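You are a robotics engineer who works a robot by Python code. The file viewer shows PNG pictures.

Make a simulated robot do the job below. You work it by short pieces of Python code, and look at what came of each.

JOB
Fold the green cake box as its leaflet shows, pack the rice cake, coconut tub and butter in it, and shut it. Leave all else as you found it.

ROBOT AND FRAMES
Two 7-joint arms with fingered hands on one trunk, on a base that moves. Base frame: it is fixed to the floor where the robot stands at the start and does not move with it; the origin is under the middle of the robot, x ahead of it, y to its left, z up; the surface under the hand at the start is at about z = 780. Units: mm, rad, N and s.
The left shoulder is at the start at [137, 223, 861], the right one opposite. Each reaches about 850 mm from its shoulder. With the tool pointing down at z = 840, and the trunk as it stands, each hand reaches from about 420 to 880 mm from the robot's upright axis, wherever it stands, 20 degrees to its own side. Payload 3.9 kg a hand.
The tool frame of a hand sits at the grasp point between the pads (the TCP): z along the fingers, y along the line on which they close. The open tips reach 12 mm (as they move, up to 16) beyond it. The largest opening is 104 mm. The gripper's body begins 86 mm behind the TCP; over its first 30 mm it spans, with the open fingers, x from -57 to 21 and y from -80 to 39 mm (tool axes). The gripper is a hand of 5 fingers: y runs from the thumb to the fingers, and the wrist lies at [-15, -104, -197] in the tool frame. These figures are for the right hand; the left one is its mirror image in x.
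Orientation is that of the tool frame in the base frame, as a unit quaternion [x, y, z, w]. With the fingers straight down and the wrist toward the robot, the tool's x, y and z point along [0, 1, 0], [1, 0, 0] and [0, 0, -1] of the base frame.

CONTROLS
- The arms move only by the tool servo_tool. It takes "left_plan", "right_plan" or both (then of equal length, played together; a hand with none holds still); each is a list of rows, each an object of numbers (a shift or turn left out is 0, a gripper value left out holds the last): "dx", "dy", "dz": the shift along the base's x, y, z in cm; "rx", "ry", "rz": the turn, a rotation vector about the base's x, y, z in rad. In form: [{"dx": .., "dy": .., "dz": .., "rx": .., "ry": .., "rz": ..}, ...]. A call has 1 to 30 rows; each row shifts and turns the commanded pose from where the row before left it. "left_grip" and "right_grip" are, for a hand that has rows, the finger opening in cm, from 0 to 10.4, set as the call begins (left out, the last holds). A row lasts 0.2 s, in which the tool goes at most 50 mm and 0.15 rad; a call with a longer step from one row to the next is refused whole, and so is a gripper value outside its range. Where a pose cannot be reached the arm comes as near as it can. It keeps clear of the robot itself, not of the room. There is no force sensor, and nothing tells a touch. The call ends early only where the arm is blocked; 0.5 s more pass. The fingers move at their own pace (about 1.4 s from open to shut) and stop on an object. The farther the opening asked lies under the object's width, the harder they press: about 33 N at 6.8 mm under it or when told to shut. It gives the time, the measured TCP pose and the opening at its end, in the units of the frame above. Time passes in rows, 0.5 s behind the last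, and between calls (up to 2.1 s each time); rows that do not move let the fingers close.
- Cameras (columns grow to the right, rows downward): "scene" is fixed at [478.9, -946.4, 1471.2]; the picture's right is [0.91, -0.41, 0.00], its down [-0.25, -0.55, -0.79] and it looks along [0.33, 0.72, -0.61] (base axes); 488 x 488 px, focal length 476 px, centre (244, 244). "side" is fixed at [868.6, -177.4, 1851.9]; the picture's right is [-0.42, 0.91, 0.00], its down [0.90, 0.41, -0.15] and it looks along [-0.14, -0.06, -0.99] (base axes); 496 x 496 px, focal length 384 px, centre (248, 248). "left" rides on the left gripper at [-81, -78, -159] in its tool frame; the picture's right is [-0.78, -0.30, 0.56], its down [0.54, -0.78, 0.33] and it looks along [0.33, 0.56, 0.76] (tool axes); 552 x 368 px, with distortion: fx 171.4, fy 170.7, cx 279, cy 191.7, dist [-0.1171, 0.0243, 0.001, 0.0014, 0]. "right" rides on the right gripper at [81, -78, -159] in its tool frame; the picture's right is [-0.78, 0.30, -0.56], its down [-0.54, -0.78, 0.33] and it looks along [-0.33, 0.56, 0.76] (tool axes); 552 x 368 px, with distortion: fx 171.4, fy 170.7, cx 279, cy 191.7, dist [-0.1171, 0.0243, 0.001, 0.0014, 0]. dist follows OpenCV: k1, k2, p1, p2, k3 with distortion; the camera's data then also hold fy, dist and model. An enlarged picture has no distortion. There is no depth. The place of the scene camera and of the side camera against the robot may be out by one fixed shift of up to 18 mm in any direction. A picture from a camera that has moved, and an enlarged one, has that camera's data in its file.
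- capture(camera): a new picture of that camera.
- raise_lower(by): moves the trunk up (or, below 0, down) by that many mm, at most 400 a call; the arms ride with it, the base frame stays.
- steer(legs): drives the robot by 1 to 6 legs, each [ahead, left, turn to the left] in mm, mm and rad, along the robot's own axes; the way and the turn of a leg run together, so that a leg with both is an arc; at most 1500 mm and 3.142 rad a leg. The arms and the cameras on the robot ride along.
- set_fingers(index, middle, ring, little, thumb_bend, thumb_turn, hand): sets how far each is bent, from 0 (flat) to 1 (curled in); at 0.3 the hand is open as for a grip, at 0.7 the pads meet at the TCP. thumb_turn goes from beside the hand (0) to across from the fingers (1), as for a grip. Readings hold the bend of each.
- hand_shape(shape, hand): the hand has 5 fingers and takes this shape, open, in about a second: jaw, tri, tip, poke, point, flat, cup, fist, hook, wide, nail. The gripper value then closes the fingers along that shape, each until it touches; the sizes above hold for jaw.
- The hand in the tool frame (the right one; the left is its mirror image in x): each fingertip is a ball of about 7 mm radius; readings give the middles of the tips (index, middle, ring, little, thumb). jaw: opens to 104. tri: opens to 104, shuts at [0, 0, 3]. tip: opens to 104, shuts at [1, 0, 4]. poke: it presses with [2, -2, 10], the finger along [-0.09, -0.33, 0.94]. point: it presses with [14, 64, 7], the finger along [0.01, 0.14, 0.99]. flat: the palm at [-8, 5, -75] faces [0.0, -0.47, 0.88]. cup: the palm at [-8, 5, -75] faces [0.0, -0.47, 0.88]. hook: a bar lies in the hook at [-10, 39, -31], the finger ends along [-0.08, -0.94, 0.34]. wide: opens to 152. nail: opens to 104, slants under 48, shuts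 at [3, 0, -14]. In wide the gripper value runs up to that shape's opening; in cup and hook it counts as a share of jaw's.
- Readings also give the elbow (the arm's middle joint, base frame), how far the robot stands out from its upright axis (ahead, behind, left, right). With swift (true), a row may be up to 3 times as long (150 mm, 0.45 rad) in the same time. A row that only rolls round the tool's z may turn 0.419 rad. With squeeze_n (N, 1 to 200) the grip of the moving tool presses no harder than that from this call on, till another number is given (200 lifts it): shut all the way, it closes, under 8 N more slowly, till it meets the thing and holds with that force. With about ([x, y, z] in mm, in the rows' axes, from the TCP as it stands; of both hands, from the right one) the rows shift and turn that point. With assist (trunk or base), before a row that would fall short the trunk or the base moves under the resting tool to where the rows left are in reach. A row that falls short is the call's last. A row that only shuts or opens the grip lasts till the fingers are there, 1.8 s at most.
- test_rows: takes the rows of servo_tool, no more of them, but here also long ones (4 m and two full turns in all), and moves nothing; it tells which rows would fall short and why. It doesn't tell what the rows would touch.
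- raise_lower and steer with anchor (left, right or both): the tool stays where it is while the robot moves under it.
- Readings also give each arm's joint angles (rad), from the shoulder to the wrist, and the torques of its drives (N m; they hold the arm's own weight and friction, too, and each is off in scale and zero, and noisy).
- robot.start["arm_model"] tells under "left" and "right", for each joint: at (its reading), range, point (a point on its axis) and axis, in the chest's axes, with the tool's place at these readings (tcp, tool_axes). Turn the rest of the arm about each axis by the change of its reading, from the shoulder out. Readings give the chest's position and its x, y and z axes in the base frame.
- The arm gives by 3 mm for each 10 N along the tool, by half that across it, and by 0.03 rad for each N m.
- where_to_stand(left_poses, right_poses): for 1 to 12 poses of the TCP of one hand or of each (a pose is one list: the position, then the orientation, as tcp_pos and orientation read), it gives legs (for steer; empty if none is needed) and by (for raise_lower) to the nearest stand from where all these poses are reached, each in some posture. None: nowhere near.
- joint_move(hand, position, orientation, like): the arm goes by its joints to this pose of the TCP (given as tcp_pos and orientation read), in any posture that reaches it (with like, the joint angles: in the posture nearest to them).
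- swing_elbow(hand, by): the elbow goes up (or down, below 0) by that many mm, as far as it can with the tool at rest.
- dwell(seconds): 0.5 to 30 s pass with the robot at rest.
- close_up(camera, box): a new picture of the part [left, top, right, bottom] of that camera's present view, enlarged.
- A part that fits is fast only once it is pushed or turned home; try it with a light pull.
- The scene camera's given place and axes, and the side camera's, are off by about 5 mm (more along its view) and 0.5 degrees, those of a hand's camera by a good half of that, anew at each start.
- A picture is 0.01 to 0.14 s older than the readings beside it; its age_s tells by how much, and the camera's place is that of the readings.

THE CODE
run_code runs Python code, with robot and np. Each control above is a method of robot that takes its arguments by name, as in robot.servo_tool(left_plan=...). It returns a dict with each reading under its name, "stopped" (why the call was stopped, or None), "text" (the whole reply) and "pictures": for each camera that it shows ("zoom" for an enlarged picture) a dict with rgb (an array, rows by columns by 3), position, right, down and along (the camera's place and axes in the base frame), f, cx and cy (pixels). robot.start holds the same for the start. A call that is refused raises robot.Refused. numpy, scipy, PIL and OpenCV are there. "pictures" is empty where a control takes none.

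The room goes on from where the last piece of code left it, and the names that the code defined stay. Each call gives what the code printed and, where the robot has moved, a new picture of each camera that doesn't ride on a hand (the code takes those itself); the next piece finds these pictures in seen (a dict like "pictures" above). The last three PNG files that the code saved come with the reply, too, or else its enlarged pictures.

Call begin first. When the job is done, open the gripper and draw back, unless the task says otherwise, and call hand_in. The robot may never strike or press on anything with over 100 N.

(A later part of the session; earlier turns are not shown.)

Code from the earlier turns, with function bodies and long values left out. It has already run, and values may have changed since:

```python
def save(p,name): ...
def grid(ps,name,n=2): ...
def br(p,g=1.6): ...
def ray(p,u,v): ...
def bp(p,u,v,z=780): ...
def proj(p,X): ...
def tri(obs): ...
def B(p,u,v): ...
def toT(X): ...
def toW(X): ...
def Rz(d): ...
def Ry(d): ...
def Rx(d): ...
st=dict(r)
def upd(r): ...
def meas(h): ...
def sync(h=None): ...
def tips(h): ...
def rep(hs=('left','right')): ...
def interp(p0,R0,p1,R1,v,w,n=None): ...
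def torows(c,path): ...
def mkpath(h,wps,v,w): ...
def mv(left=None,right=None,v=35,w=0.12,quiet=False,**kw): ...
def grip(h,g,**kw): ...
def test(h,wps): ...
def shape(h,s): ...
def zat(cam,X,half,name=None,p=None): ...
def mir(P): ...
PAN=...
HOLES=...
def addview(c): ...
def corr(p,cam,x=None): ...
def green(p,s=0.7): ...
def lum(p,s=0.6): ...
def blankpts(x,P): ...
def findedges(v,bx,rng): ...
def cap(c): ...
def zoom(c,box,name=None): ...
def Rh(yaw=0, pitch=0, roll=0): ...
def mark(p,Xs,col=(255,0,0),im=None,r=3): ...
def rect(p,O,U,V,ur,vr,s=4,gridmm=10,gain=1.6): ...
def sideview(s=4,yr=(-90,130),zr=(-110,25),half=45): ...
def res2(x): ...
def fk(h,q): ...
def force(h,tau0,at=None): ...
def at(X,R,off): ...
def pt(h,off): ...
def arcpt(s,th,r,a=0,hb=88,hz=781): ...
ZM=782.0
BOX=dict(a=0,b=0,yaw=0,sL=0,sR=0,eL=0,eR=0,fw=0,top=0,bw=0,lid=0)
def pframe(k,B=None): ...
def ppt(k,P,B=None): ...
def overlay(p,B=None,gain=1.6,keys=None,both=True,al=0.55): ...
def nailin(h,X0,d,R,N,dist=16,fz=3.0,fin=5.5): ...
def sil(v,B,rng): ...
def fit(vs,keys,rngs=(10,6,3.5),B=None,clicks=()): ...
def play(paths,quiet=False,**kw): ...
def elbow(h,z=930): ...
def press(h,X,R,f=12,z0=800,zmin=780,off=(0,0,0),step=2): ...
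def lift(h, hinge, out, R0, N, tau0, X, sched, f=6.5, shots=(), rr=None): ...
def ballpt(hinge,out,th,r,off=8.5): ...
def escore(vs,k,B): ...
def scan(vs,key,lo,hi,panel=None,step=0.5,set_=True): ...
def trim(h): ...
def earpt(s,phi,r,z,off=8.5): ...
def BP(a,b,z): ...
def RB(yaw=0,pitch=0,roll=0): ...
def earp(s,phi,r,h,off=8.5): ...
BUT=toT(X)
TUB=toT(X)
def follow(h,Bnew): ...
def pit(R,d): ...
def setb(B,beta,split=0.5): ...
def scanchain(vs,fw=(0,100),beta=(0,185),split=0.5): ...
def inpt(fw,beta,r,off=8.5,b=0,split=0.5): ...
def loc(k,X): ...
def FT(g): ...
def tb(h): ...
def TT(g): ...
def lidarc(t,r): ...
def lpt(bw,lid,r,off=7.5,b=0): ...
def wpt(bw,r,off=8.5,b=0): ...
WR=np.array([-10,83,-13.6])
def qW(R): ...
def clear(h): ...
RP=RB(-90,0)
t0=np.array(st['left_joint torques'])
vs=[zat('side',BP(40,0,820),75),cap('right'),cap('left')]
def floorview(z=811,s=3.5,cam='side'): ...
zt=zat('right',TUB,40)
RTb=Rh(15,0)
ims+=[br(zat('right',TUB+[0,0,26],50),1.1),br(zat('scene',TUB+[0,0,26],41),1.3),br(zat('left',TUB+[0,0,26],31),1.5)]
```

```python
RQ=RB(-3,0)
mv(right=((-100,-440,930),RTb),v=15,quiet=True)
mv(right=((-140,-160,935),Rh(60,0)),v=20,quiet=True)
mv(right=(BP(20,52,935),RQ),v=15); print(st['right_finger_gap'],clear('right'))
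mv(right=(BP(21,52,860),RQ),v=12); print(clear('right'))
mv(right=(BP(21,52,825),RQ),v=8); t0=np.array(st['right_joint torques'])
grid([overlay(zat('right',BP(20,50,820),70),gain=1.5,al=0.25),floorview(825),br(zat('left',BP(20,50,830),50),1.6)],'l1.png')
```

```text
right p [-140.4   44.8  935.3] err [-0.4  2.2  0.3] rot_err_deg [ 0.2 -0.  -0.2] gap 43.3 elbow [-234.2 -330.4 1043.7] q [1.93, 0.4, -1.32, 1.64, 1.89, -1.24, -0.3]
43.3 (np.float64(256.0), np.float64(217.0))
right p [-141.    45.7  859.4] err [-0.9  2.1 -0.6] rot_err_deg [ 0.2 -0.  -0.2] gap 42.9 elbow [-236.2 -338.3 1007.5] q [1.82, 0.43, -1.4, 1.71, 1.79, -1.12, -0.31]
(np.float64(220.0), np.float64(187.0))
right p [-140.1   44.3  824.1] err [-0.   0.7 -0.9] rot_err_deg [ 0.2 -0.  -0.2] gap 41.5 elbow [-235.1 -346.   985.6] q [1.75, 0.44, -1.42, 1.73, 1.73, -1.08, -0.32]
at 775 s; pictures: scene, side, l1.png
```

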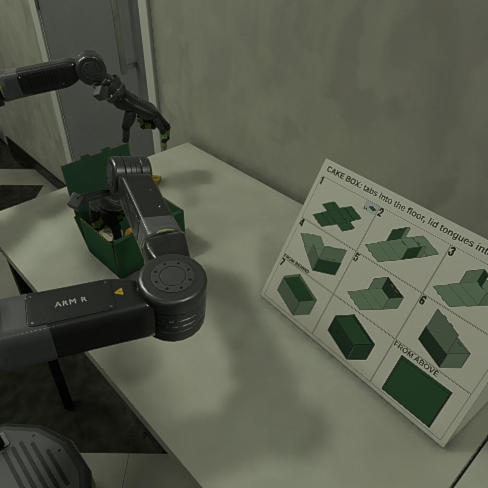

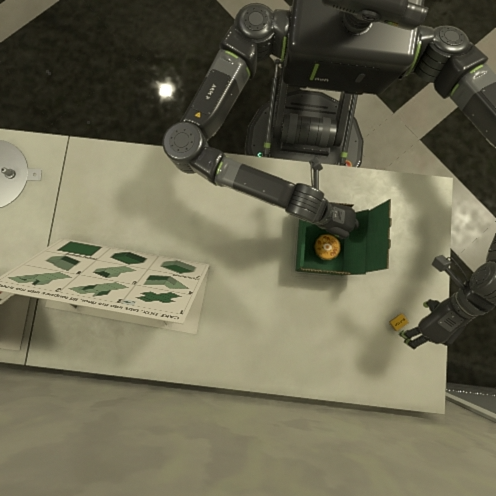

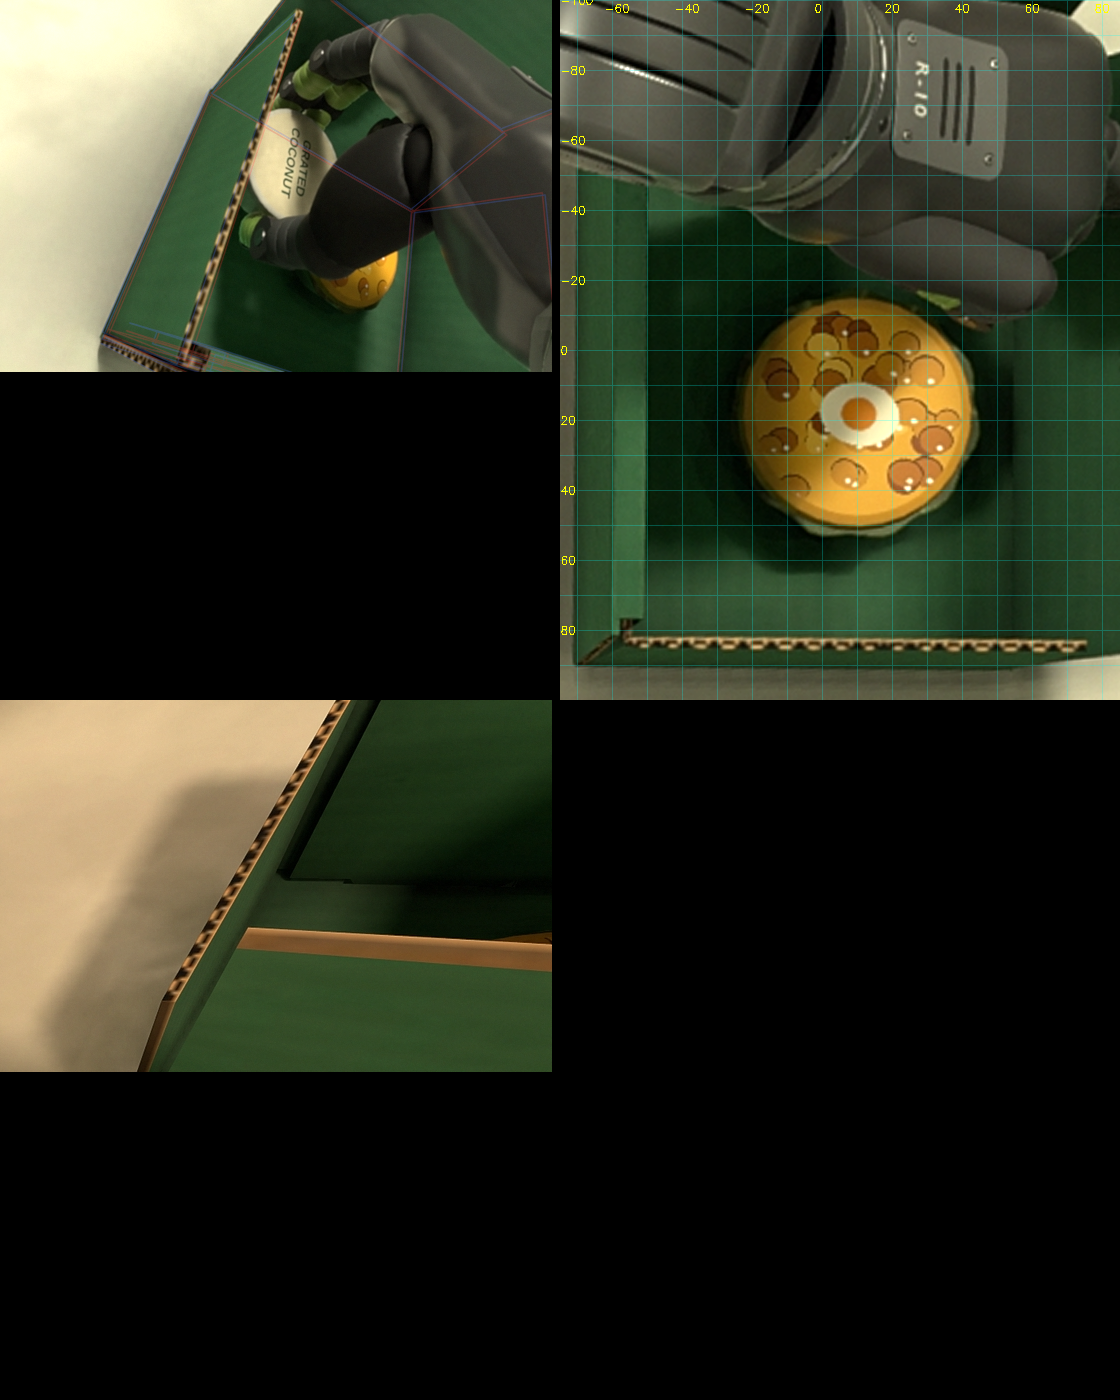

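```python
for z in (812,805,802,800,798.5):
    mv(right=(BP(21,52,z),RQ),v=4,quiet=True); F=force('right',t0); print(z,meas('right')[0][2].round(1),F,st['right_finger_gap'])
    if F[2]>2.5: break
grip('right',50); grip('right',63); upd(robot.dwell(seconds=0.6)); print(st['right_finger_gap'],st['right_fingertips'])
ims=[br(zat('right',BP(20,50,800),60),1.4)]
mv(right=(BP(21,52,830),RQ),v=5,quiet=True)
mv(right=(BP(15,50,940),RQ),v=15)
mv(right=((-150,-200,950),Rh(50,5)))
vs=[zat('side',BP(40,0,820),75),cap('right'),cap('left')]; fit(vs,['a','b','yaw','bw','lid'],rngs=(5,3))
zb=zat('left',BUT,40)
grid([floorview(806),rect(zb,[0,0,796.6],[0,-1,0],[-1,0,0],(-305,-200),(-155,-50),s=4.5,gain=1.5)]+ims,'l1.png',3)
```

```text
812 812.2 [-0.6 -0.9  1.6] 41.5
805 805.2 [-0.5 -1.1  1.5] 41.5
802 803.1 [-0.4 -1.1  1.7] 41.5
800 800.8 [-0.3 -0.6  1. ] 41.5
798.5 801.1 [-0.3 -1.5  2. ] 41.5
66.2 [[8.3, 37.6, 4.7], [-8.0, 40.5, 3.5], [-24.5, -7.1, -55.7], [-36.8, -8.6, -62.3], [-0.4, -40.2, 3.7]]
right p [-139.2   40.   940.4] err [-1.4  2.3  0.4] rot_err_deg [ 0.2 -0.  -0.2] gap 66.0 elbow [-237.1 -332.5 1043.5] q [1.93, 0.41, -1.3, 1.63, 1.9, -1.26, -0.3]
right p [-151.3 -199.4  951.6] err [-1.3  0.6  1.6] rot_err_deg [ 0.  -0.2 -0.4] gap 66.0 elbow [-400.3 -515.3 1026.8] q [1.9, 1.18, -1.22, 2.07, 1.78, -1.21, 0.07]
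{'a': -87.0, 'b': 25.1, 'yaw': 92.6, 'bw': 53.9, 'lid': 25.5} n {'sL': 65, 'fw': 46, 'in': 4, 'bw': 90, 'lid': 99, 'sR': 77, 'eR': 7} med 0.41
at 787 s; pictures: scene, side, l1.png
```

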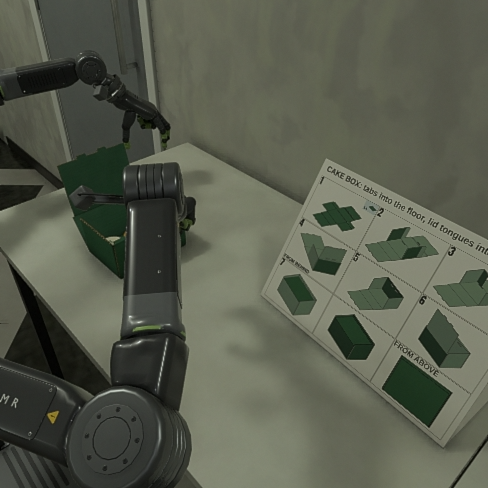

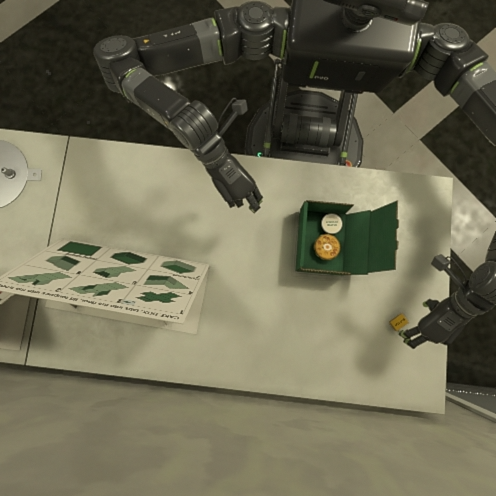

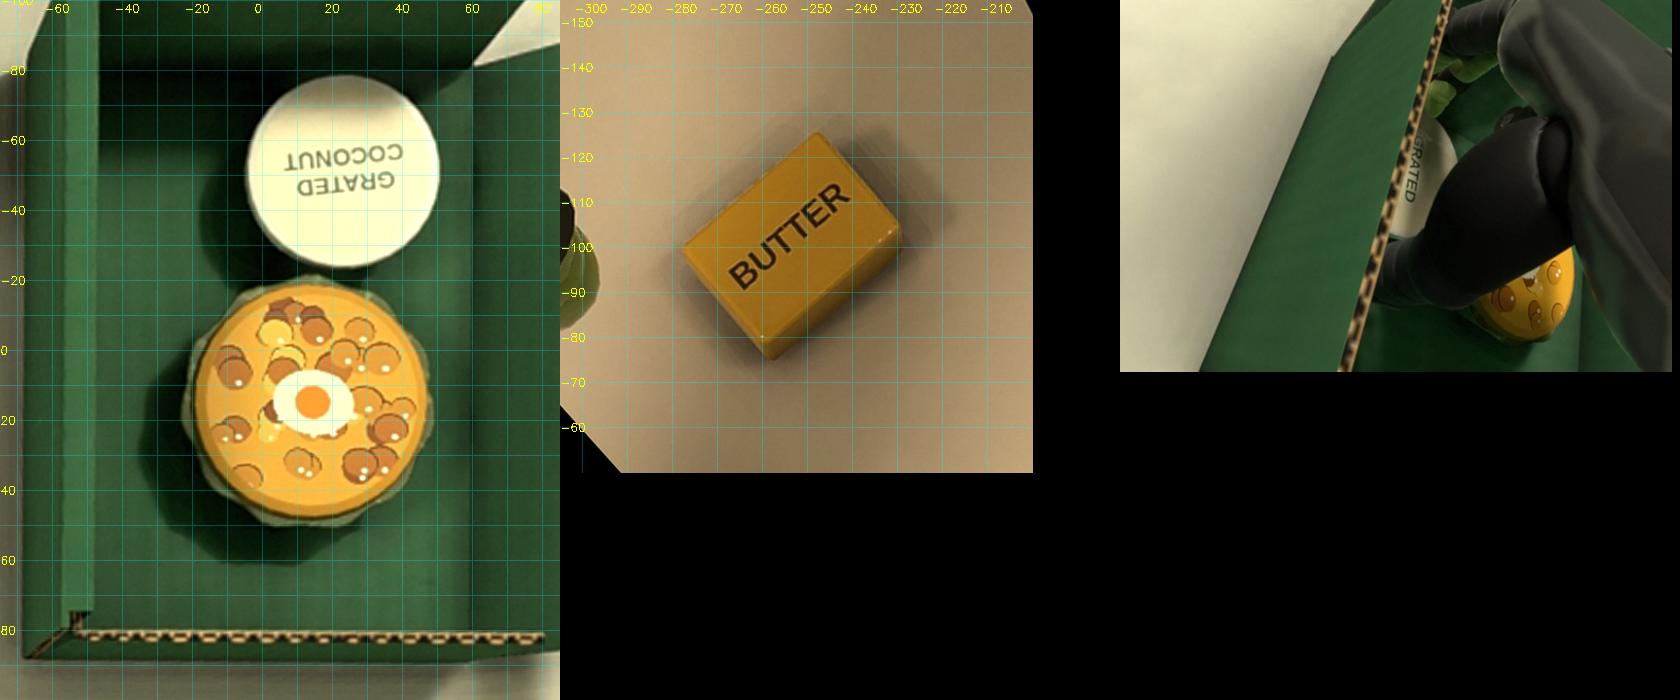

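```python
shape('left','tip'); grip('left',62,squeeze_n=200); upd(robot.dwell(seconds=0.6)); print(st['left_fingertips']); sync('left')
RBu=Rh(-49.5,0)
print(test('left',[((101,254,850),RBu),((101,254,793),RBu)]))
mv(left=((101,254,840),RBu),v=15); elbow('left',950)
mv(left=((101,254,794),RBu),v=6); print(tips('left')[[0,4]])
ims=[br(zat('left',BUT,45),1.6)]
grip('left',46,squeeze_n=10); upd(robot.dwell(seconds=0.4)); print(st['left_finger_gap'],st['left_fingertips'])
grip('left',33); upd(robot.dwell(seconds=0.8)); print(st['left_finger_gap'],st['left_fingertips'])
ims.append(br(zat('left',BUT,45),1.6))
mv(left=((101,254,815),RBu),v=5); upd(robot.dwell(seconds=0.8)); print(st['left_finger_gap'],st['left_fingertips'])
ims+=[br(zat('left',BUT+[0,0,21],45),1.6),br(zat('scene',BUT+[0,0,21],41),1.8)]
grid(ims,'l1.png')
```

```text
[[-0.2, 38.2, 3.9], [9.7, -3.9, -46.7], [24.7, -6.4, -54.6], [35.0, -7.9, -61.9], [0.1, -38.3, 3.0]]
every row is in reach
left fingertips at the last pose, as now bent (base frame): [[770.0, 199.0, 790.0], [739.0, 229.0, 841.0], [745.0, 244.0, 849.0], [750.0, 254.0, 856.0], [704.0, 240.0, 791.0]]
left p [100.4 254.7 841.4] err [-0.6  0.7  1.4] rot_err_deg [ 0.  -0.1 -0.6] gap 61.1 elbow [-256.3  389.6 1014.9] q [1.85, 0.58, -1.53, 0.79, 1.97, -1.14, -0.74]
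left p [ 99.7 254.8 794.5] err [-1.3  0.8  0.5] rot_err_deg [ 0.  -0.1 -0.5] gap 61.1 elbow [-256.6  391.1  996.1] q [1.76, 0.59, -1.51, 0.81, 1.95, -1.07, -0.76]
[[124.1 225.4 790.6]
 [ 75.2 284.2 791.5]]
Traceback (most recent call last):
  File "code88", line 8, in <module>
    grip('left',46,squeeze_n=10); upd(robot.dwell(seconds=0.4)); print(st['left_finger_gap'],st['left_fingertips'])
                                      ~~~~~~~~~~~^^^^^^^^^^^^^
Refused: 0.4 is not a number from 0.5 to 30
at 795 s; pictures: scene, side, 1204_zoom.png
```

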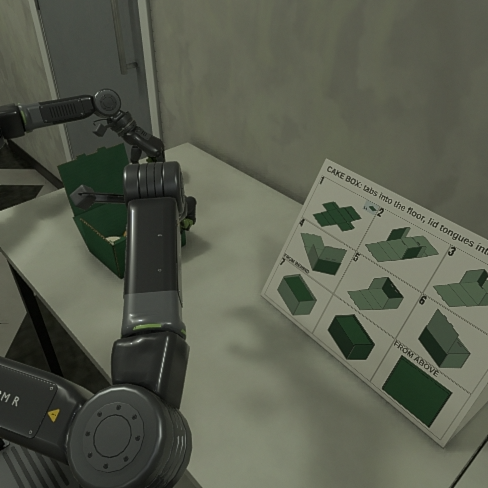

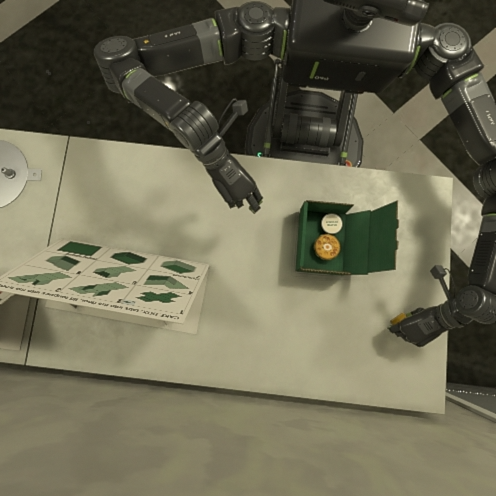

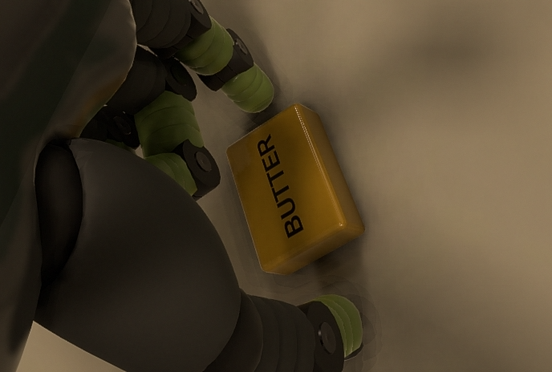

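```python
upd(robot.dwell(seconds=0.5)); print(st['left_finger_gap'],st['left_fingertips'])
grip('left',34,squeeze_n=8); upd(robot.dwell(seconds=0.8)); print(st['left_finger_gap'],st['left_fingertips'])
ims=[br(zat('left',BUT,45),1.6)]
mv(left=((101,254,815),RBu),v=5); upd(robot.dwell(seconds=0.8)); print(st['left_finger_gap'],st['left_fingertips'])
ims+=[br(zat('left',BUT+[0,0,21],45),1.6),br(zat('side',BUT+[0,0,21],41),1.5)]
grid(ims,'l1.png')
```

```text
46.3 [[0.6, 29.9, 4.4], [9.7, -3.9, -46.7], [25.0, -6.9, -56.4], [36.6, -8.1, -61.2], [0.1, -30.8, 3.0]]
37.2 [[0.6, 25.6, 4.1], [8.6, -2.7, -57.4], [25.1, -5.9, -63.4], [37.6, -7.6, -70.0], [0.0, -25.9, 2.9]]
left p [ 99.4 254.8 816.7] err [-1.6  0.8  1.7] rot_err_deg [ 0.   0.  -0.3] gap 36.7 elbow [-260.   392.3 1005.6] q [1.8, 0.59, -1.5, 0.81, 1.94, -1.11, -0.74]
36.7 [[0.6, 25.6, 4.1], [9.0, -2.0, -58.0], [25.2, -5.2, -64.7], [36.9, -5.7, -70.7], [0.0, -25.9, 2.9]]
at 799 s; pictures: scene, side, l1.png
```

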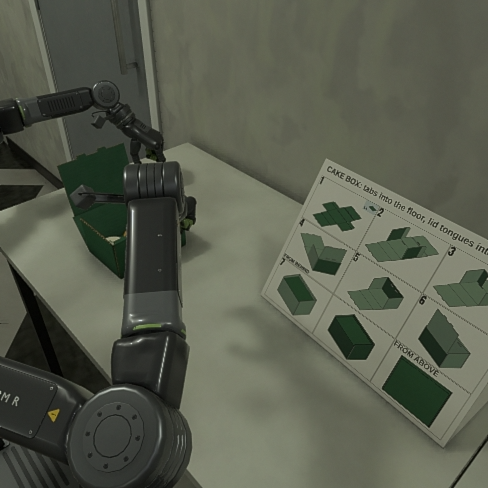

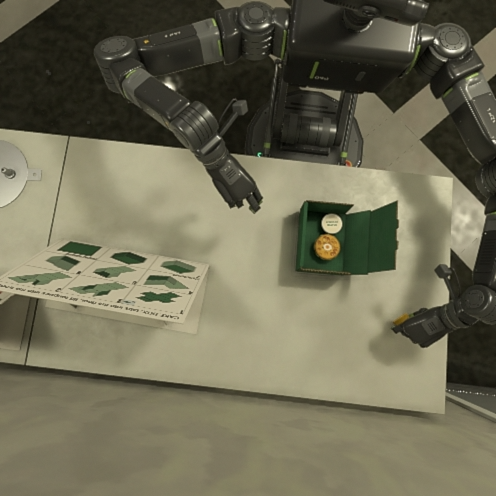

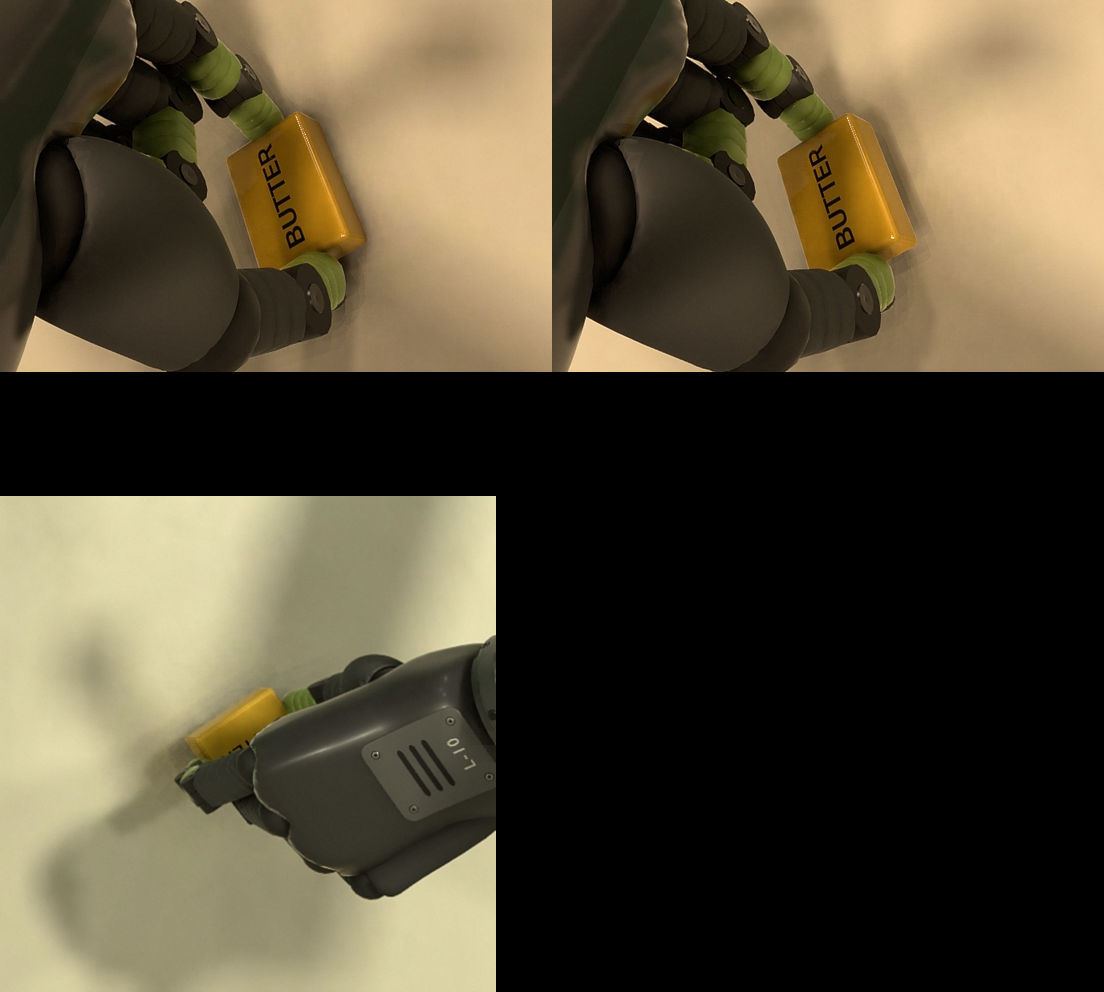

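```python
RP=RB(-90,0)
mv(left=((101,254,935),RBu),right=((-150,-290,950),Rh(45,5)),v=18,quiet=True)
mv(left=((75,40,935),RP),v=20,quiet=True)
mv(left=(BP(-25,27,935),RP),v=18); elbow('left',1130); print(st['left_finger_gap'])
mv(left=(BP(-27,28,870),RP),v=12,quiet=True)
mv(left=(BP(-28,29,835),RP),v=8); t0=np.array(st['left_joint torques']); print(clear('left'))
mv(left=(BP(-28,29,818),RP),v=6); print(force('left',t0),clear('left'))
grid([overlay(zat('left',BP(-30,30,830),80),gain=1.6,al=0.25),overlay(zat('right',BP(-30,30,860),50),gain=1.4,al=0.25),overlay(zat('side',BP(-10,20,840),48),gain=1.6,al=0.25),overlay(zat('scene',BP(-30,30,860),45),gain=1.6,al=0.25)],'l1.png')
```

```text
left p [-112.     0.   935.6] err [0.8 1.1 0.6] rot_err_deg [ 0.1  0.1 -0.4] gap 36.7 elbow [-278.6  305.4 1190.4] q [2.46, 0.3, -1.85, 1.87, 1.48, -1.33, 1.62]
36.7
left p [-114.1   -4.7  836.1] err [ 0.5 -0.5  1.1] rot_err_deg [ 0.   0.2 -0.4] gap 36.7 elbow [-255.3  286.3 1148.3] q [2.32, 0.24, -1.98, 1.95, 1.27, -1.24, 1.82]
(np.float64(130.0), np.float64(248.0))
left p [-113.9   -4.7  818.5] err [ 0.8 -0.5  0.5] rot_err_deg [ 0.   0.2 -0.4] gap 36.7 elbow [-246.2  282.8 1135.9] q [2.28, 0.23, -2.0, 1.96, 1.23, -1.24, 1.85]
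[-0.  -0.3  0. ] (np.float64(117.0), np.float64(245.0))
at 811 s; pictures: scene, side, l1.png
```

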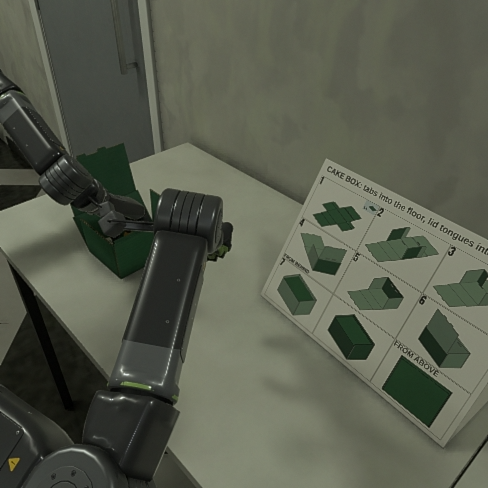

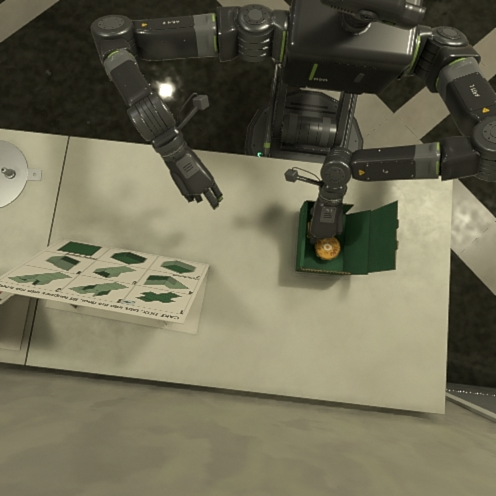

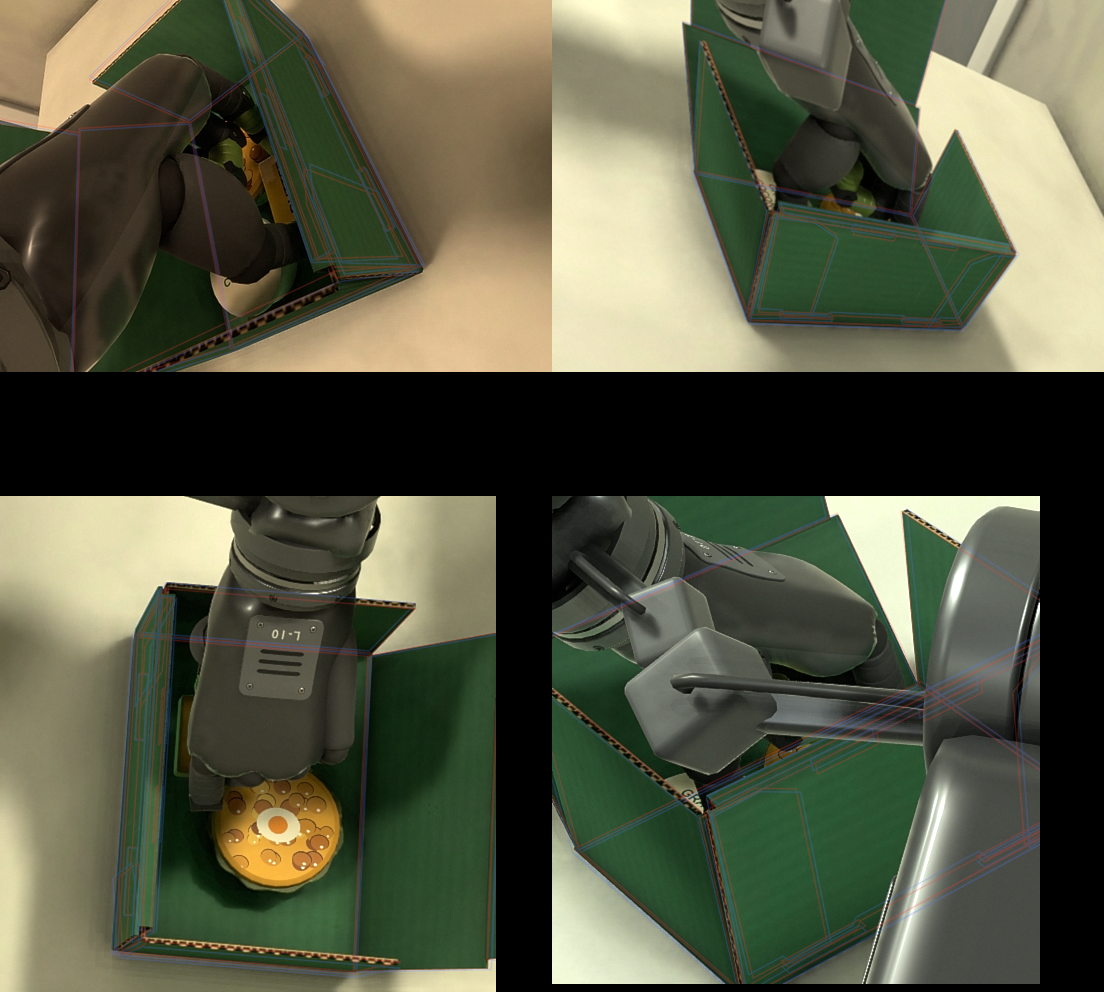

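```python
for z in (810,803,799.5,797.5,796):
    mv(left=(BP(-31,33,z),RP),v=4,quiet=True); F=force('left',t0); print(z,meas('left')[0][2].round(1),F,st['left_finger_gap'])
    if F[2]>2.5: break
grip('left',47); upd(robot.dwell(seconds=0.6)); print(st['left_finger_gap'],st['left_fingertips'])
mv(left=(BP(-31,33,825),RP),v=5,quiet=True)
mv(left=(BP(-24,28,945),RP),v=15,quiet=True)
mv(left=((75,40,950),RP),v=20,quiet=True)
mv(left=((70,300,950),Rh(-30,5)),v=25,quiet=True)
mv(left=((-100,330,950),Rh(-70,15)),v=25)
vs=[zat('side',BP(40,0,820),75),cap('right'),cap('left')]; fit(vs,['a','b','yaw','bw','lid'],rngs=(5,3))
vz=[zat('side',BP(20,0,840),55)]; scan(vz,'sL',75,100); scan(vz,'sR',75,100)
grid([floorview(803),overlay(vs[0],gain=1.4,al=0.3)],'l1.png')
```

```text
810 810.1 [ 1.4 -0.3 -1.5] 36.6
803 803.5 [ 0.2 -0.1 -0.4] 36.6
799.5 798.8 [ 1.4 -0.5 -1.4] 36.6
797.5 797.6 [ 1.  -0.3  0.2] 36.6
796 797.4 [-0.1  0.4  1.8] 36.6
46.9 [[0.1, 31.6, 3.5], [9.4, -4.2, -47.1], [24.6, -6.9, -56.2], [37.2, -8.6, -60.9], [0.0, -31.8, 2.7]]
left p [-98.1 330.1 950.7] err [1.9 0.1 0.7] rot_err_deg [-0.2 -0.  -0.3] gap 47.0 elbow [-424.8  528.4 1030.4] q [2.02, 1.26, -1.49, 1.5, 2.36, -1.32, -0.96]
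{'a': -87.3, 'b': 25.2, 'yaw': 92.6, 'bw': 53.8, 'lid': 23.6} n {'sL': 51, 'fw': 80, 'in': 14, 'bw': 80, 'lid': 137, 'sR': 83, 'eL': 10, 'floor': 4, 'eR': 11} med 0.39
sL = 88.0 score 18.1 base 3.7 [('side', 88.0, 24.7)]
sR = 89.0 score 26.8 base 2.6 [('side', 89.0, 33.4)]
at 828 s; pictures: scene, side, l1.png
```

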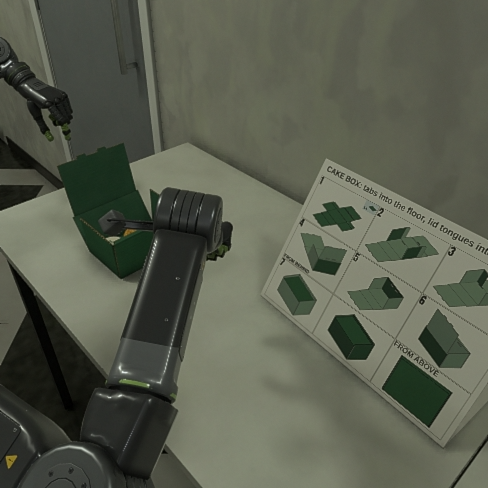

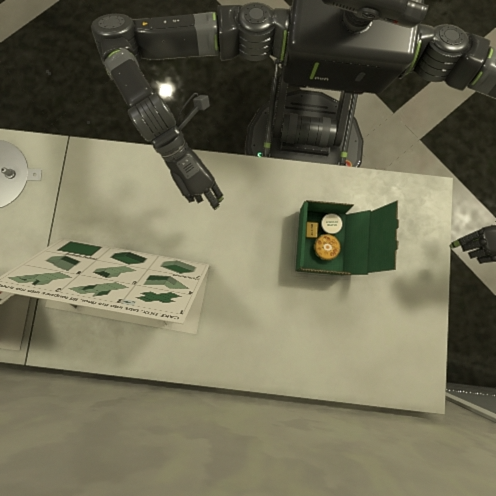

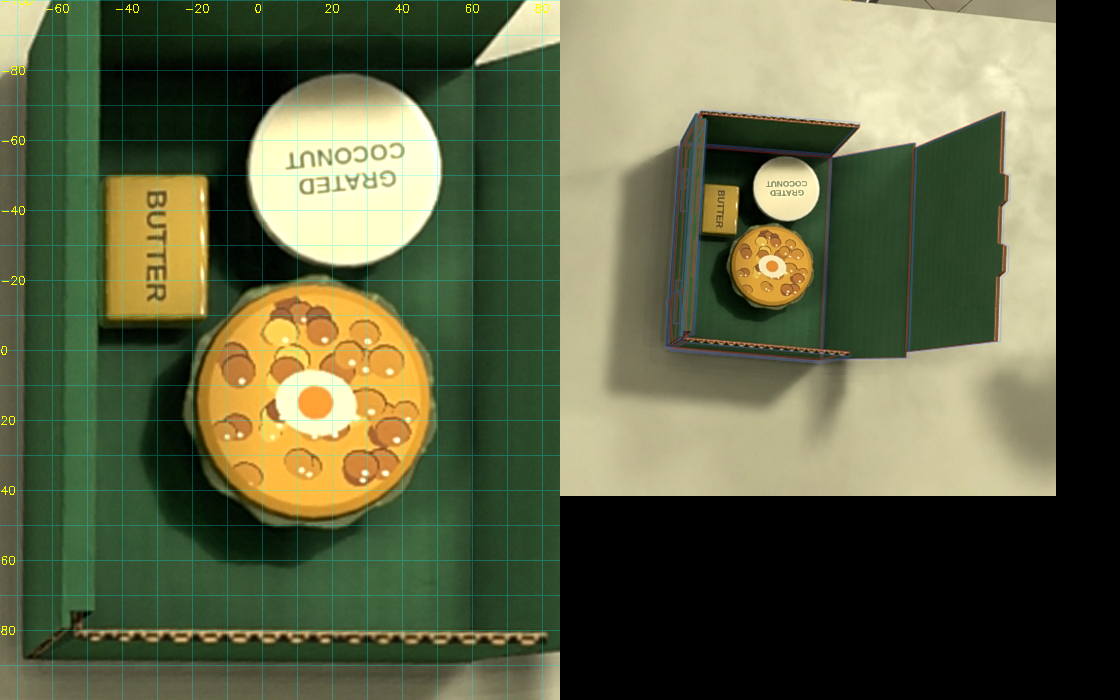

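```python
fa=Rz(BOX['yaw'])@np.array([1.,0,0]); axb=Rz(BOX['yaw'])@np.array([0,-1.,0])
shape('left','wide'); shape('right','wide'); upd(robot.dwell(seconds=0.8)); upd(robot.set_fingers(thumb_bend=0.95,hand='right')); upd(robot.dwell(seconds=2)); print(st['right_fingertips'],st['left_fingertips'])
sync()
zs=zat('left',BP(-56,0,866),31); SL0=zs
RF=pit(RB(-3,0),25); RW0=RB(-177,0); WT=np.array([6,83,-13.6])
print(test('left',[at(lpt(54,24,90,off=25),pit(RW0,-25),WT),at(lpt(80,60,90),pit(RW0,-18),WT),at(lpt(90,90,90),pit(RW0,-8),WT)]))
mv(right=at(BP(-105,0,905),RF,WR),left=at(lpt(54,24,90,off=35),pit(RW0,-25),WT),v=20); elbow('right',950)
mv(right=[at(BP(-85,0,852),RF,WR),at(BP(-75,0,852),RF,WR)],left=at(lpt(54,24,90,off=13),pit(RW0,-25),WT),v=8); tauR=np.array(st['right_joint torques']); tau0=np.array(st['left_joint torques']); print(tb('right'))
for a,l,p in [(60,26,24),(68,32,23),(74,42,21),(78,52,19),(80,62,17)]:
    mv(left=at(lpt(a,l,90,off=8.5),pit(RW0,-p),WT),v=5,w=0.04,quiet=True); print(a,l,force('left',tau0),force('right',tauR))
BOX.update(bw=a,lid=l)
vs=[zat('side',BP(20,0,880),55),zat('scene',BP(20,40,860),50),zat('left',BP(30,50,860),90),zat('right',BP(20,40,880),90)]
grid([overlay(v,gain=1.5,al=0.35) for v in vs],'l1.png')
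```

```text
[[4.8, 82.9, -13.8], [-11.1, 83.3, -12.5], [-27.4, 84.2, -16.8], [-46.7, 77.4, -37.4], [-10.0, 22.3, -12.2]] [[-6.0, 83.9, -13.8], [10.3, 82.7, -13.7], [27.4, 83.1, -16.9], [45.5, 75.9, -34.8], [-1.3, -83.2, -16.2]]
every row is in reach
left fingertips at the last pose, as now bent (base frame): [[627.0, -86.0, 874.0], [642.0, -79.0, 873.0], [657.0, -72.0, 877.0], [670.0, -56.0, 893.0], [566.0, 69.0, 853.0]]
left p [-108.7  261.7  883.3] err [-0.1  0.8 -1.1] rot_err_deg [ 0.5 -0.2  0.1] gap 151.5 elbow [-401.8  524.2  997.4] q [1.77, 1.2, -1.46, 1.54, 2.56, -1.23, -1.26]
right p [ -92.8 -147.1  857.9] err [0.8 2.  0. ] rot_err_deg [ 0.1 -0.   0. ] gap 50.0 elbow [-340.5 -474.3  955. ] q [1.56, 0.95, -1.23, 1.57, 2.38, -1.14, -1.13]
left p [-106.6  240.   887.3] err [ 1.   0.6 -1.7] rot_err_deg [ 0.2 -0.1 -0.3] gap 151.5 elbow [-395.   517.4  999.7] q [1.77, 1.16, -1.45, 1.57, 2.55, -1.19, -1.22]
right p [ -93.2 -119.   805. ] err [1.8 0.2 0.1] rot_err_deg [ 0.   0.  -0.1] gap 49.7 elbow [-331.4 -462.1  936.4] q [1.47, 0.89, -1.27, 1.57, 2.33, -1.04, -1.18]
[[ -74.4   12.8  852.6]
 [ -74.2   -3.1  851.2]
 [ -76.   -19.4  855.2]
 [ -91.8  -38.3  870.5]
 [-131.8    0.3  824.4]]
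60 26 [-0.2 -0.2 -0.2] [0.1 0.  0.1]
68 32 [-0.7 -0.  -0.3] [ 0.2  0.4 -0.3]
74 42 [-1.   0.2  0.1] [ 0.2  0.1 -0.2]
78 52 [-1.5  0.5  0.2] [ 0.2  0.4 -0.3]
80 62 [-2.1  1.5  1.2] [ 0.2 -0.3 -0.3]
at 847 s; pictures: scene, side, l1.png
```

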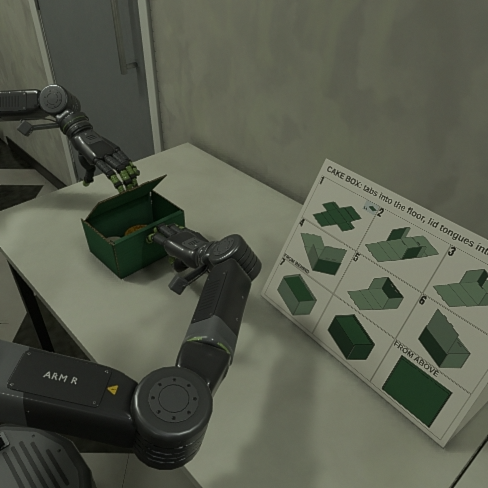

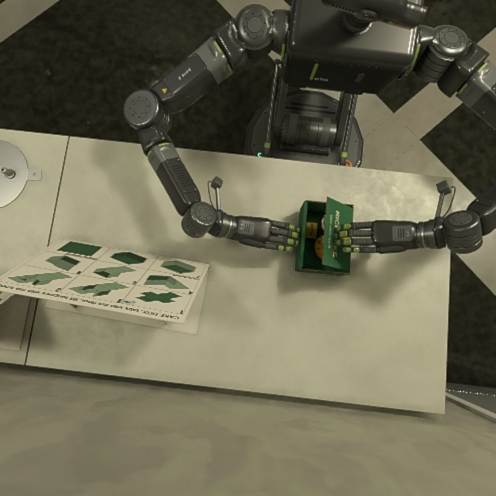

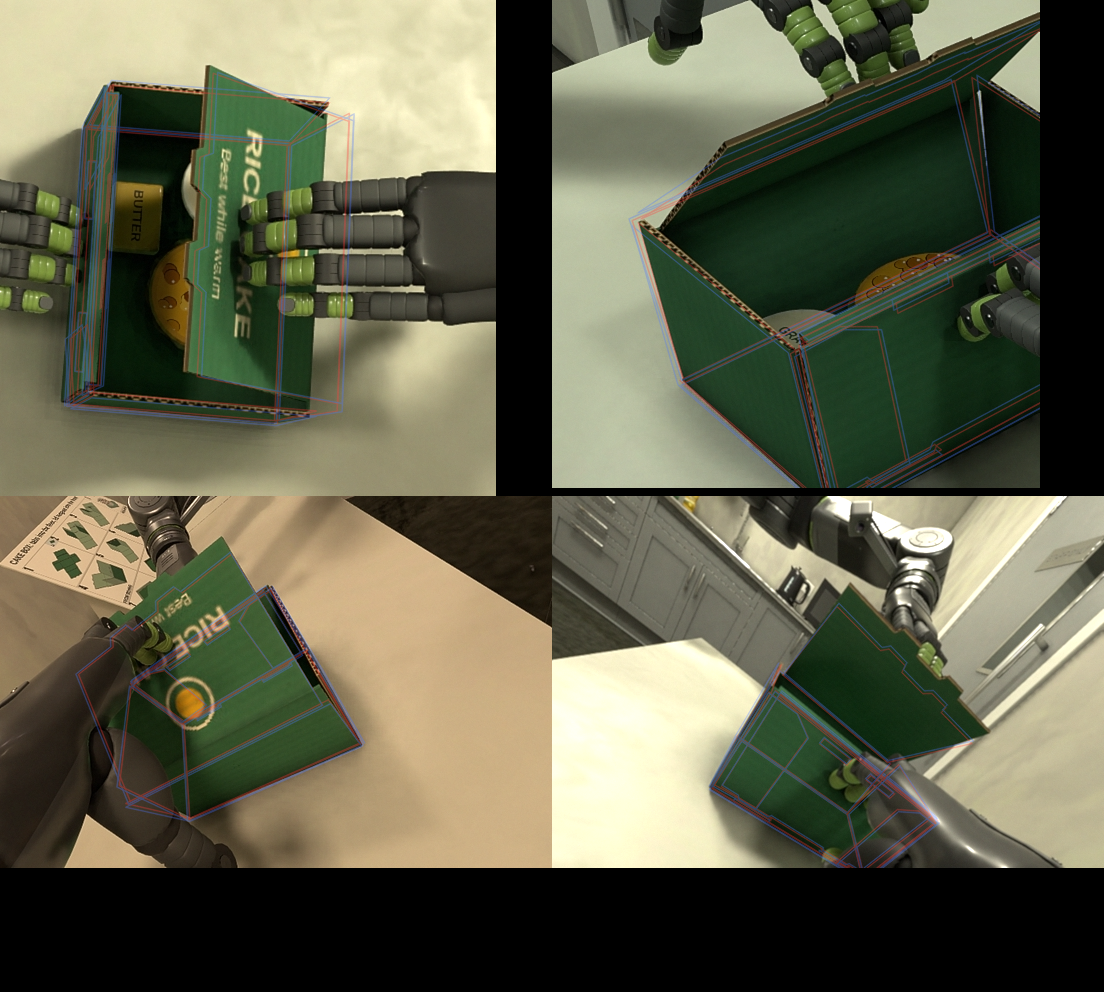

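```python
BOX.update(bw=89,lid=48); fit(vs,['a','b','yaw','bw','lid'],rngs=(8,5,3)); print(loc('lid',pt('left',WT))-[149.4,0,0])
mv(left=[at(lpt(89,l,r,off=8.5),pit(RW0,-p),WT) for l,r,p in [(55,85,15),(63,88,13),(71,90,11),(78,92,9)]],v=5,w=0.04); print(force('left',tau0))
BOX.update(bw=89,lid=78)
vs=[zat('side',BP(0,0,870),48),zat('scene',BP(0,40,860),45),zat('left',BP(0,50,860),90),zat('right',BP(0,40,870),90)]
fit(vs,['bw','lid'],rngs=(6,3)); print(loc('lid',pt('left',WT))-[149.4,0,0])
ims=[overlay(v,gain=1.5,al=0.3) for v in vs[:2]]
mv(left=[at(lpt(a,l,92,off=8.5),pit(RW0,-9),WT) for a,l in [(85,84),(81,90),(78,95)]],v=3); print(force('left',tau0))
BOX.update(bw=80,lid=93)
vs=[zat('side',BP(0,0,870),48),zat('scene',BP(0,40,860),45),zat('left',BP(0,50,860),90),zat('right',BP(0,40,870),90)]
grid(ims+[overlay(v,gain=1.5,al=0.3) for v in vs[:2]],'l1.png')
```

```text
{'a': -86.8, 'b': 20.3, 'yaw': 91.4, 'bw': 88.2, 'lid': 47.2} n {'sL': 64, 'bw': 29, 'lid': 73, 'sR': 22, 'fw': 8, 'in': 8, 'floor': 4, 'eR': 1} med 0.7
[77.  -0.4 -9.7]
left p [-99.   76.4 870.4] err [ 1.2 -0.8  0.7] rot_err_deg [ 0.2 -0.2 -0.1] gap 151.7 elbow [-294.4  443.7 1042.1] q [1.98, 0.78, -1.66, 1.71, 2.19, -0.92, -0.71]
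[-2.2 -0.3  0.6]
{'bw': 89.3, 'lid': 74.8} n {'sL': 63, 'bw': 46, 'lid': 25, 'sR': 17, 'fw': 3, 'in': 6, 'floor': 4} med 0.75
[93.  -1.  -4.1]
left p [-99.   91.5 857.8] err [ 1.5  0.7 -0.7] rot_err_deg [ 0.1 -0.3 -0.1] gap 151.7 elbow [-303.   451.6 1034.6] q [1.96, 0.82, -1.66, 1.72, 2.18, -0.93, -0.74]
[-1.6 -0.7  1.1]
at 853 s; pictures: scene, side, l1.png
```

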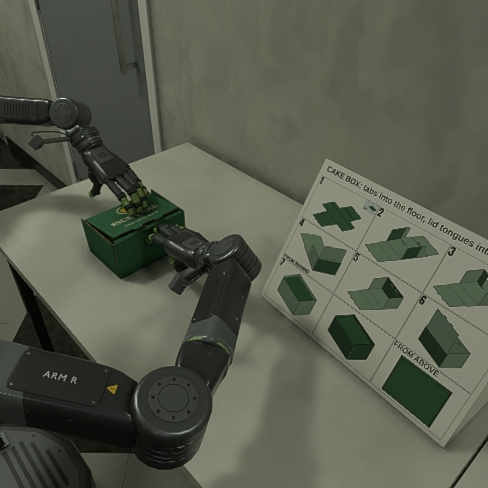

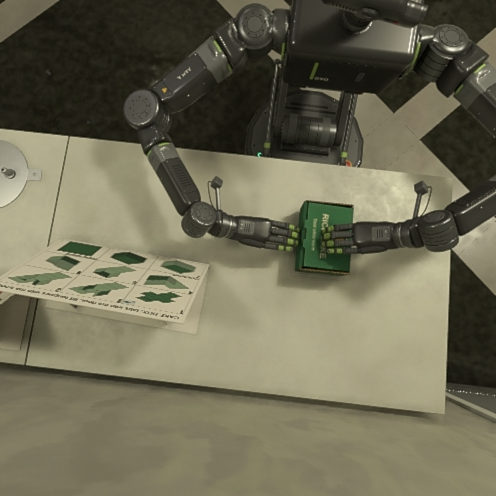

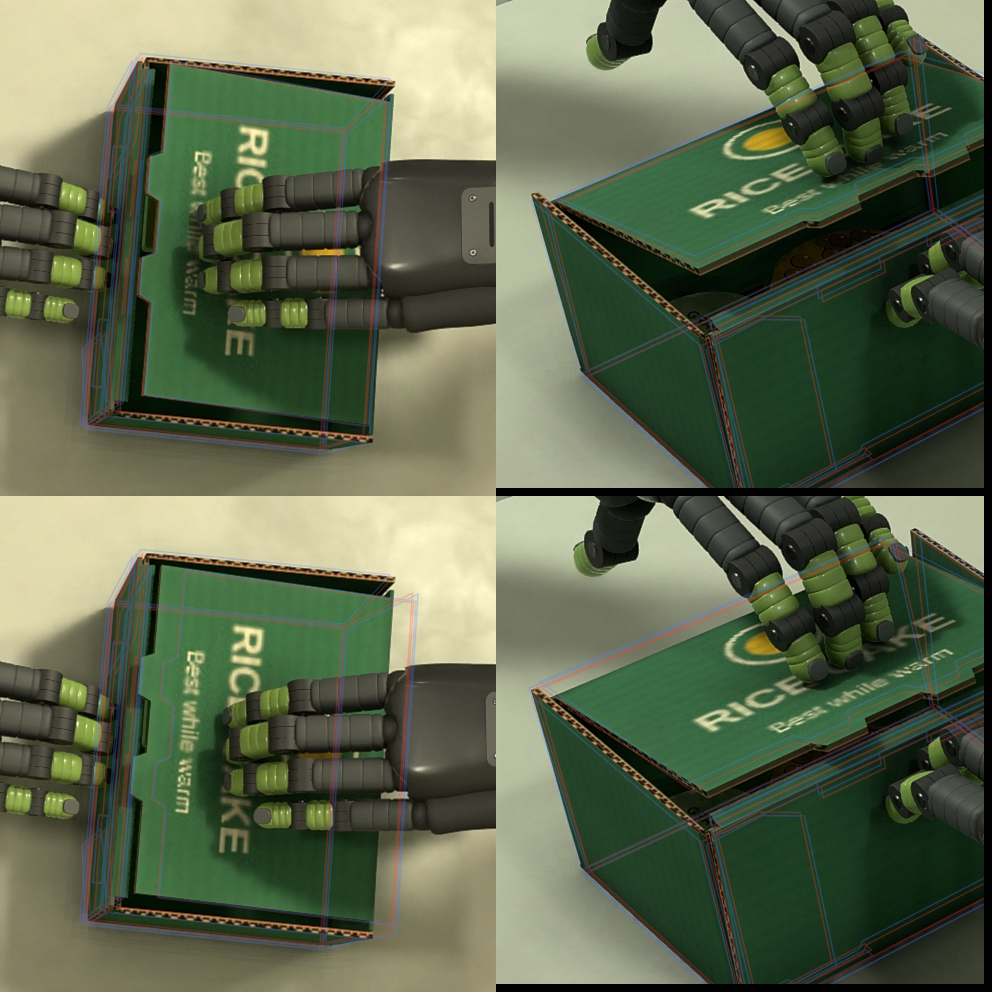

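```python
BOX['bw']=88.5; BOX['lid']=82.5
C=BP(0,0,850)
v1=zat('scene',C,60); v2=zat('side',C,50); v3=cap('left'); v4=cap('right')
grid([overlay(v1),overlay(v2),br(v3,1.6),br(v4,1.6)],'l1.png')
grid([br(v1,1.6),br(v2,1.6)],'l2.png')
print(PAN); print(HOLES); print(ZM)
print(tb('left'),tb('right'))
```

```text
{'floor': [(np.float64(-64.31251870871988), np.float64(-88.05867946270875)), (np.float64(64.31251870871988), np.float64(-88.05867946270875)), (np.float64(64.31251870871988), np.float64(88.05867946270875)), (np.float64(-64.31251870871988), np.float64(88.05867946270875))], 'sL': [(np.float64(-61.83896029684603), np.float64(88.05867946270875)), (np.float64(64.01569169929502), np.float64(88.05867946270875)), (np.float64(64.01569169929502), np.float64(179.283513692616)), (np.float64(-61.83896029684603), np.float64(179.283513692616))], 'eL': [(np.float64(-61.83896029684603), np.float64(90.53223787458259)), (np.float64(-61.83896029684603), np.float64(177.10678229016705)), (np.float64(-86.07983273320967), np.float64(177.10678229016705)), (np.float64(-102.9000299339518), np.float64(167.21254864267166)), (np.float64(-102.9000299339518), np.float64(90.53223787458259))], 'fw': [(np.float64(-64.31251870871988), np.float64(-88.05867946270875)), (np.float64(-64.31251870871988), np.float64(88.05867946270875)), (np.float64(-157.3183149951763), np.float64(88.05867946270875)), (np.float64(-157.3183149951763), np.float64(-88.05867946270875))], 'top': [(np.float64(-157.3183149951763), np.float64(-84.1009860037106)), (np.float64(-157.3183149951763), np.float64(84.1009860037106)), (np.float64(-164.24427854842307), np.float64(84.1009860037106)), (np.float64(-164.24427854842307), np.float64(-84.1009860037106))], 'in': [(np.float64(-164.24427854842307), np.float64(-84.1009860037106)), (np.float64(-164.24427854842307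), np.float64(84.1009860037106)), (np.float64(-253.49026604883124), np.float64(81.132715909462)), (np.float64(-253.49026604883124), np.float64(65.3019420734694)), (np.float64(-256.65642081602977), np.float64(63.32309534397034)), (np.float64(-256.65642081602977), np.float64(32.6509710367347)), (np.float64(-253.49026604883124), np.float64(30.67212430723563)), (np.float64(-253.49026604883124), np.float64(-30.67212430723563)), (np.float64(-256.65642081602977), np.float64(-32.6509710367347)), (np.float64(-256.65642081602977), np.float64(-63.32309534397034)), (np.float64(-253.49026604883124), np.float64(-65.3019420734694)), (np.float64(-253.49026604883124), np.float64(-81.132715909462))], 'bw': [(np.float64(64.31251870871988), np.float64(-86.57454441558444)), (np.float64(64.31251870871988), np.float64(86.57454441558444)), (np.float64(149.40292807718), np.float64(86.57454441558444)), (np.float64(149.40292807718), np.float64(-86.57454441558444))], 'lid': [(np.float64(149.40292807718), np.float64(-82.12213927421153)), (np.float64(149.40292807718), np.float64(82.12213927421153)), (np.float64(269.12315521187395), np.float64(82.12213927421153)), (np.float64(269.12315521187395), np.float64(37.59808786048239)), (np.float64(276.0491187651207), np.float64(34.33299075680892)), (np.float64(276.0491187651207), np.float64(16.32548551836735)), (np.float64(269.12315521187395), np.float64(12.862503741743975)), (np.float64(269.12315521187395), np.float64(-12.862503741743975)), (np.float64(276.0491187651207), np.float64(-16.32548551836735)), (np.float64(276.0491187651207), np.float64(-34.33299075680892)), (np.float64(269.12315521187395), np.float64(-37.59808786048239)), (np.float64(269.12315521187395), np.float64(-82.12213927421153))], 'sR': [(np.float64(-61.83896029684603), np.float64(-88.05867946270875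)), (np.float64(64.01569169929502), np.float64(-88.05867946270875)), (np.float64(64.01569169929502), np.float64(-179.283513692616)), (np.float64(-61.83896029684603), np.float64(-179.283513692616))], 'eR': [(np.float64(-61.83896029684603), np.float64(-90.53223787458259)), (np.float64(-61.83896029684603), np.float64(-177.10678229016705)), (np.float64(-86.07983273320967), np.float64(-177.10678229016705)), (np.float64(-102.9000299339518), np.float64(-167.21254864267166)), (np.float64(-102.9000299339518), np.float64(-90.53223787458259))]}
{'floor': [[(np.float64(-60.65165225914659), np.float64(29.682700942486097)), (np.float64(-55.605593098923954), np.float64(29.682700942486097)), (np.float64(-55.605593098923954), np.float64(66.29136543821895)), (np.float64(-60.65165225914659), np.float64(66.29136543821895))], [(np.float64(-60.65165225914659), np.float64(-29.682700942486097)), (np.float64(-55.605593098923954), np.float64(-29.682700942486097)), (np.float64(-55.605593098923954), np.float64(-66.29136543821895)), (np.float64(-60.65165225914659), np.float64(-66.29136543821895))]], 'in': [[(np.float64(-175.32582023361786), np.float64(10.883657012244901)), (np.float64(-169.8839917274954), np.float64(10.883657012244901)), (np.float64(-169.8839917274954), np.float64(39.08222290760669)), (np.float64(-175.32582023361786), np.float64(39.08222290760669))], [(np.float64(-175.32582023361786), np.float64(-10.883657012244901)), (np.float64(-169.8839917274954), np.float64(-10.883657012244901)), (np.float64(-169.8839917274954), np.float64(-39.08222290760669)), (np.float64(-175.32582023361786), np.float64(-39.08222290760669))]]}
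782.0
[[ -9.5  10.6 884.4]
 [ -6.9  -6.7 884.2]
 [ -5.8 -22.6 887.2]
 [  4.9 -40.3 905.9]
 [155.9  17.9 861. ]] [[ -71.1   12.5  852.1]
 [ -70.6   -3.4  850.8]
 [ -72.   -19.8  854.7]
 [ -87.4  -39.   870. ]
 [-128.1   -1.3  823.8]]
at 853 s; pictures: l1.png, l2.png
```

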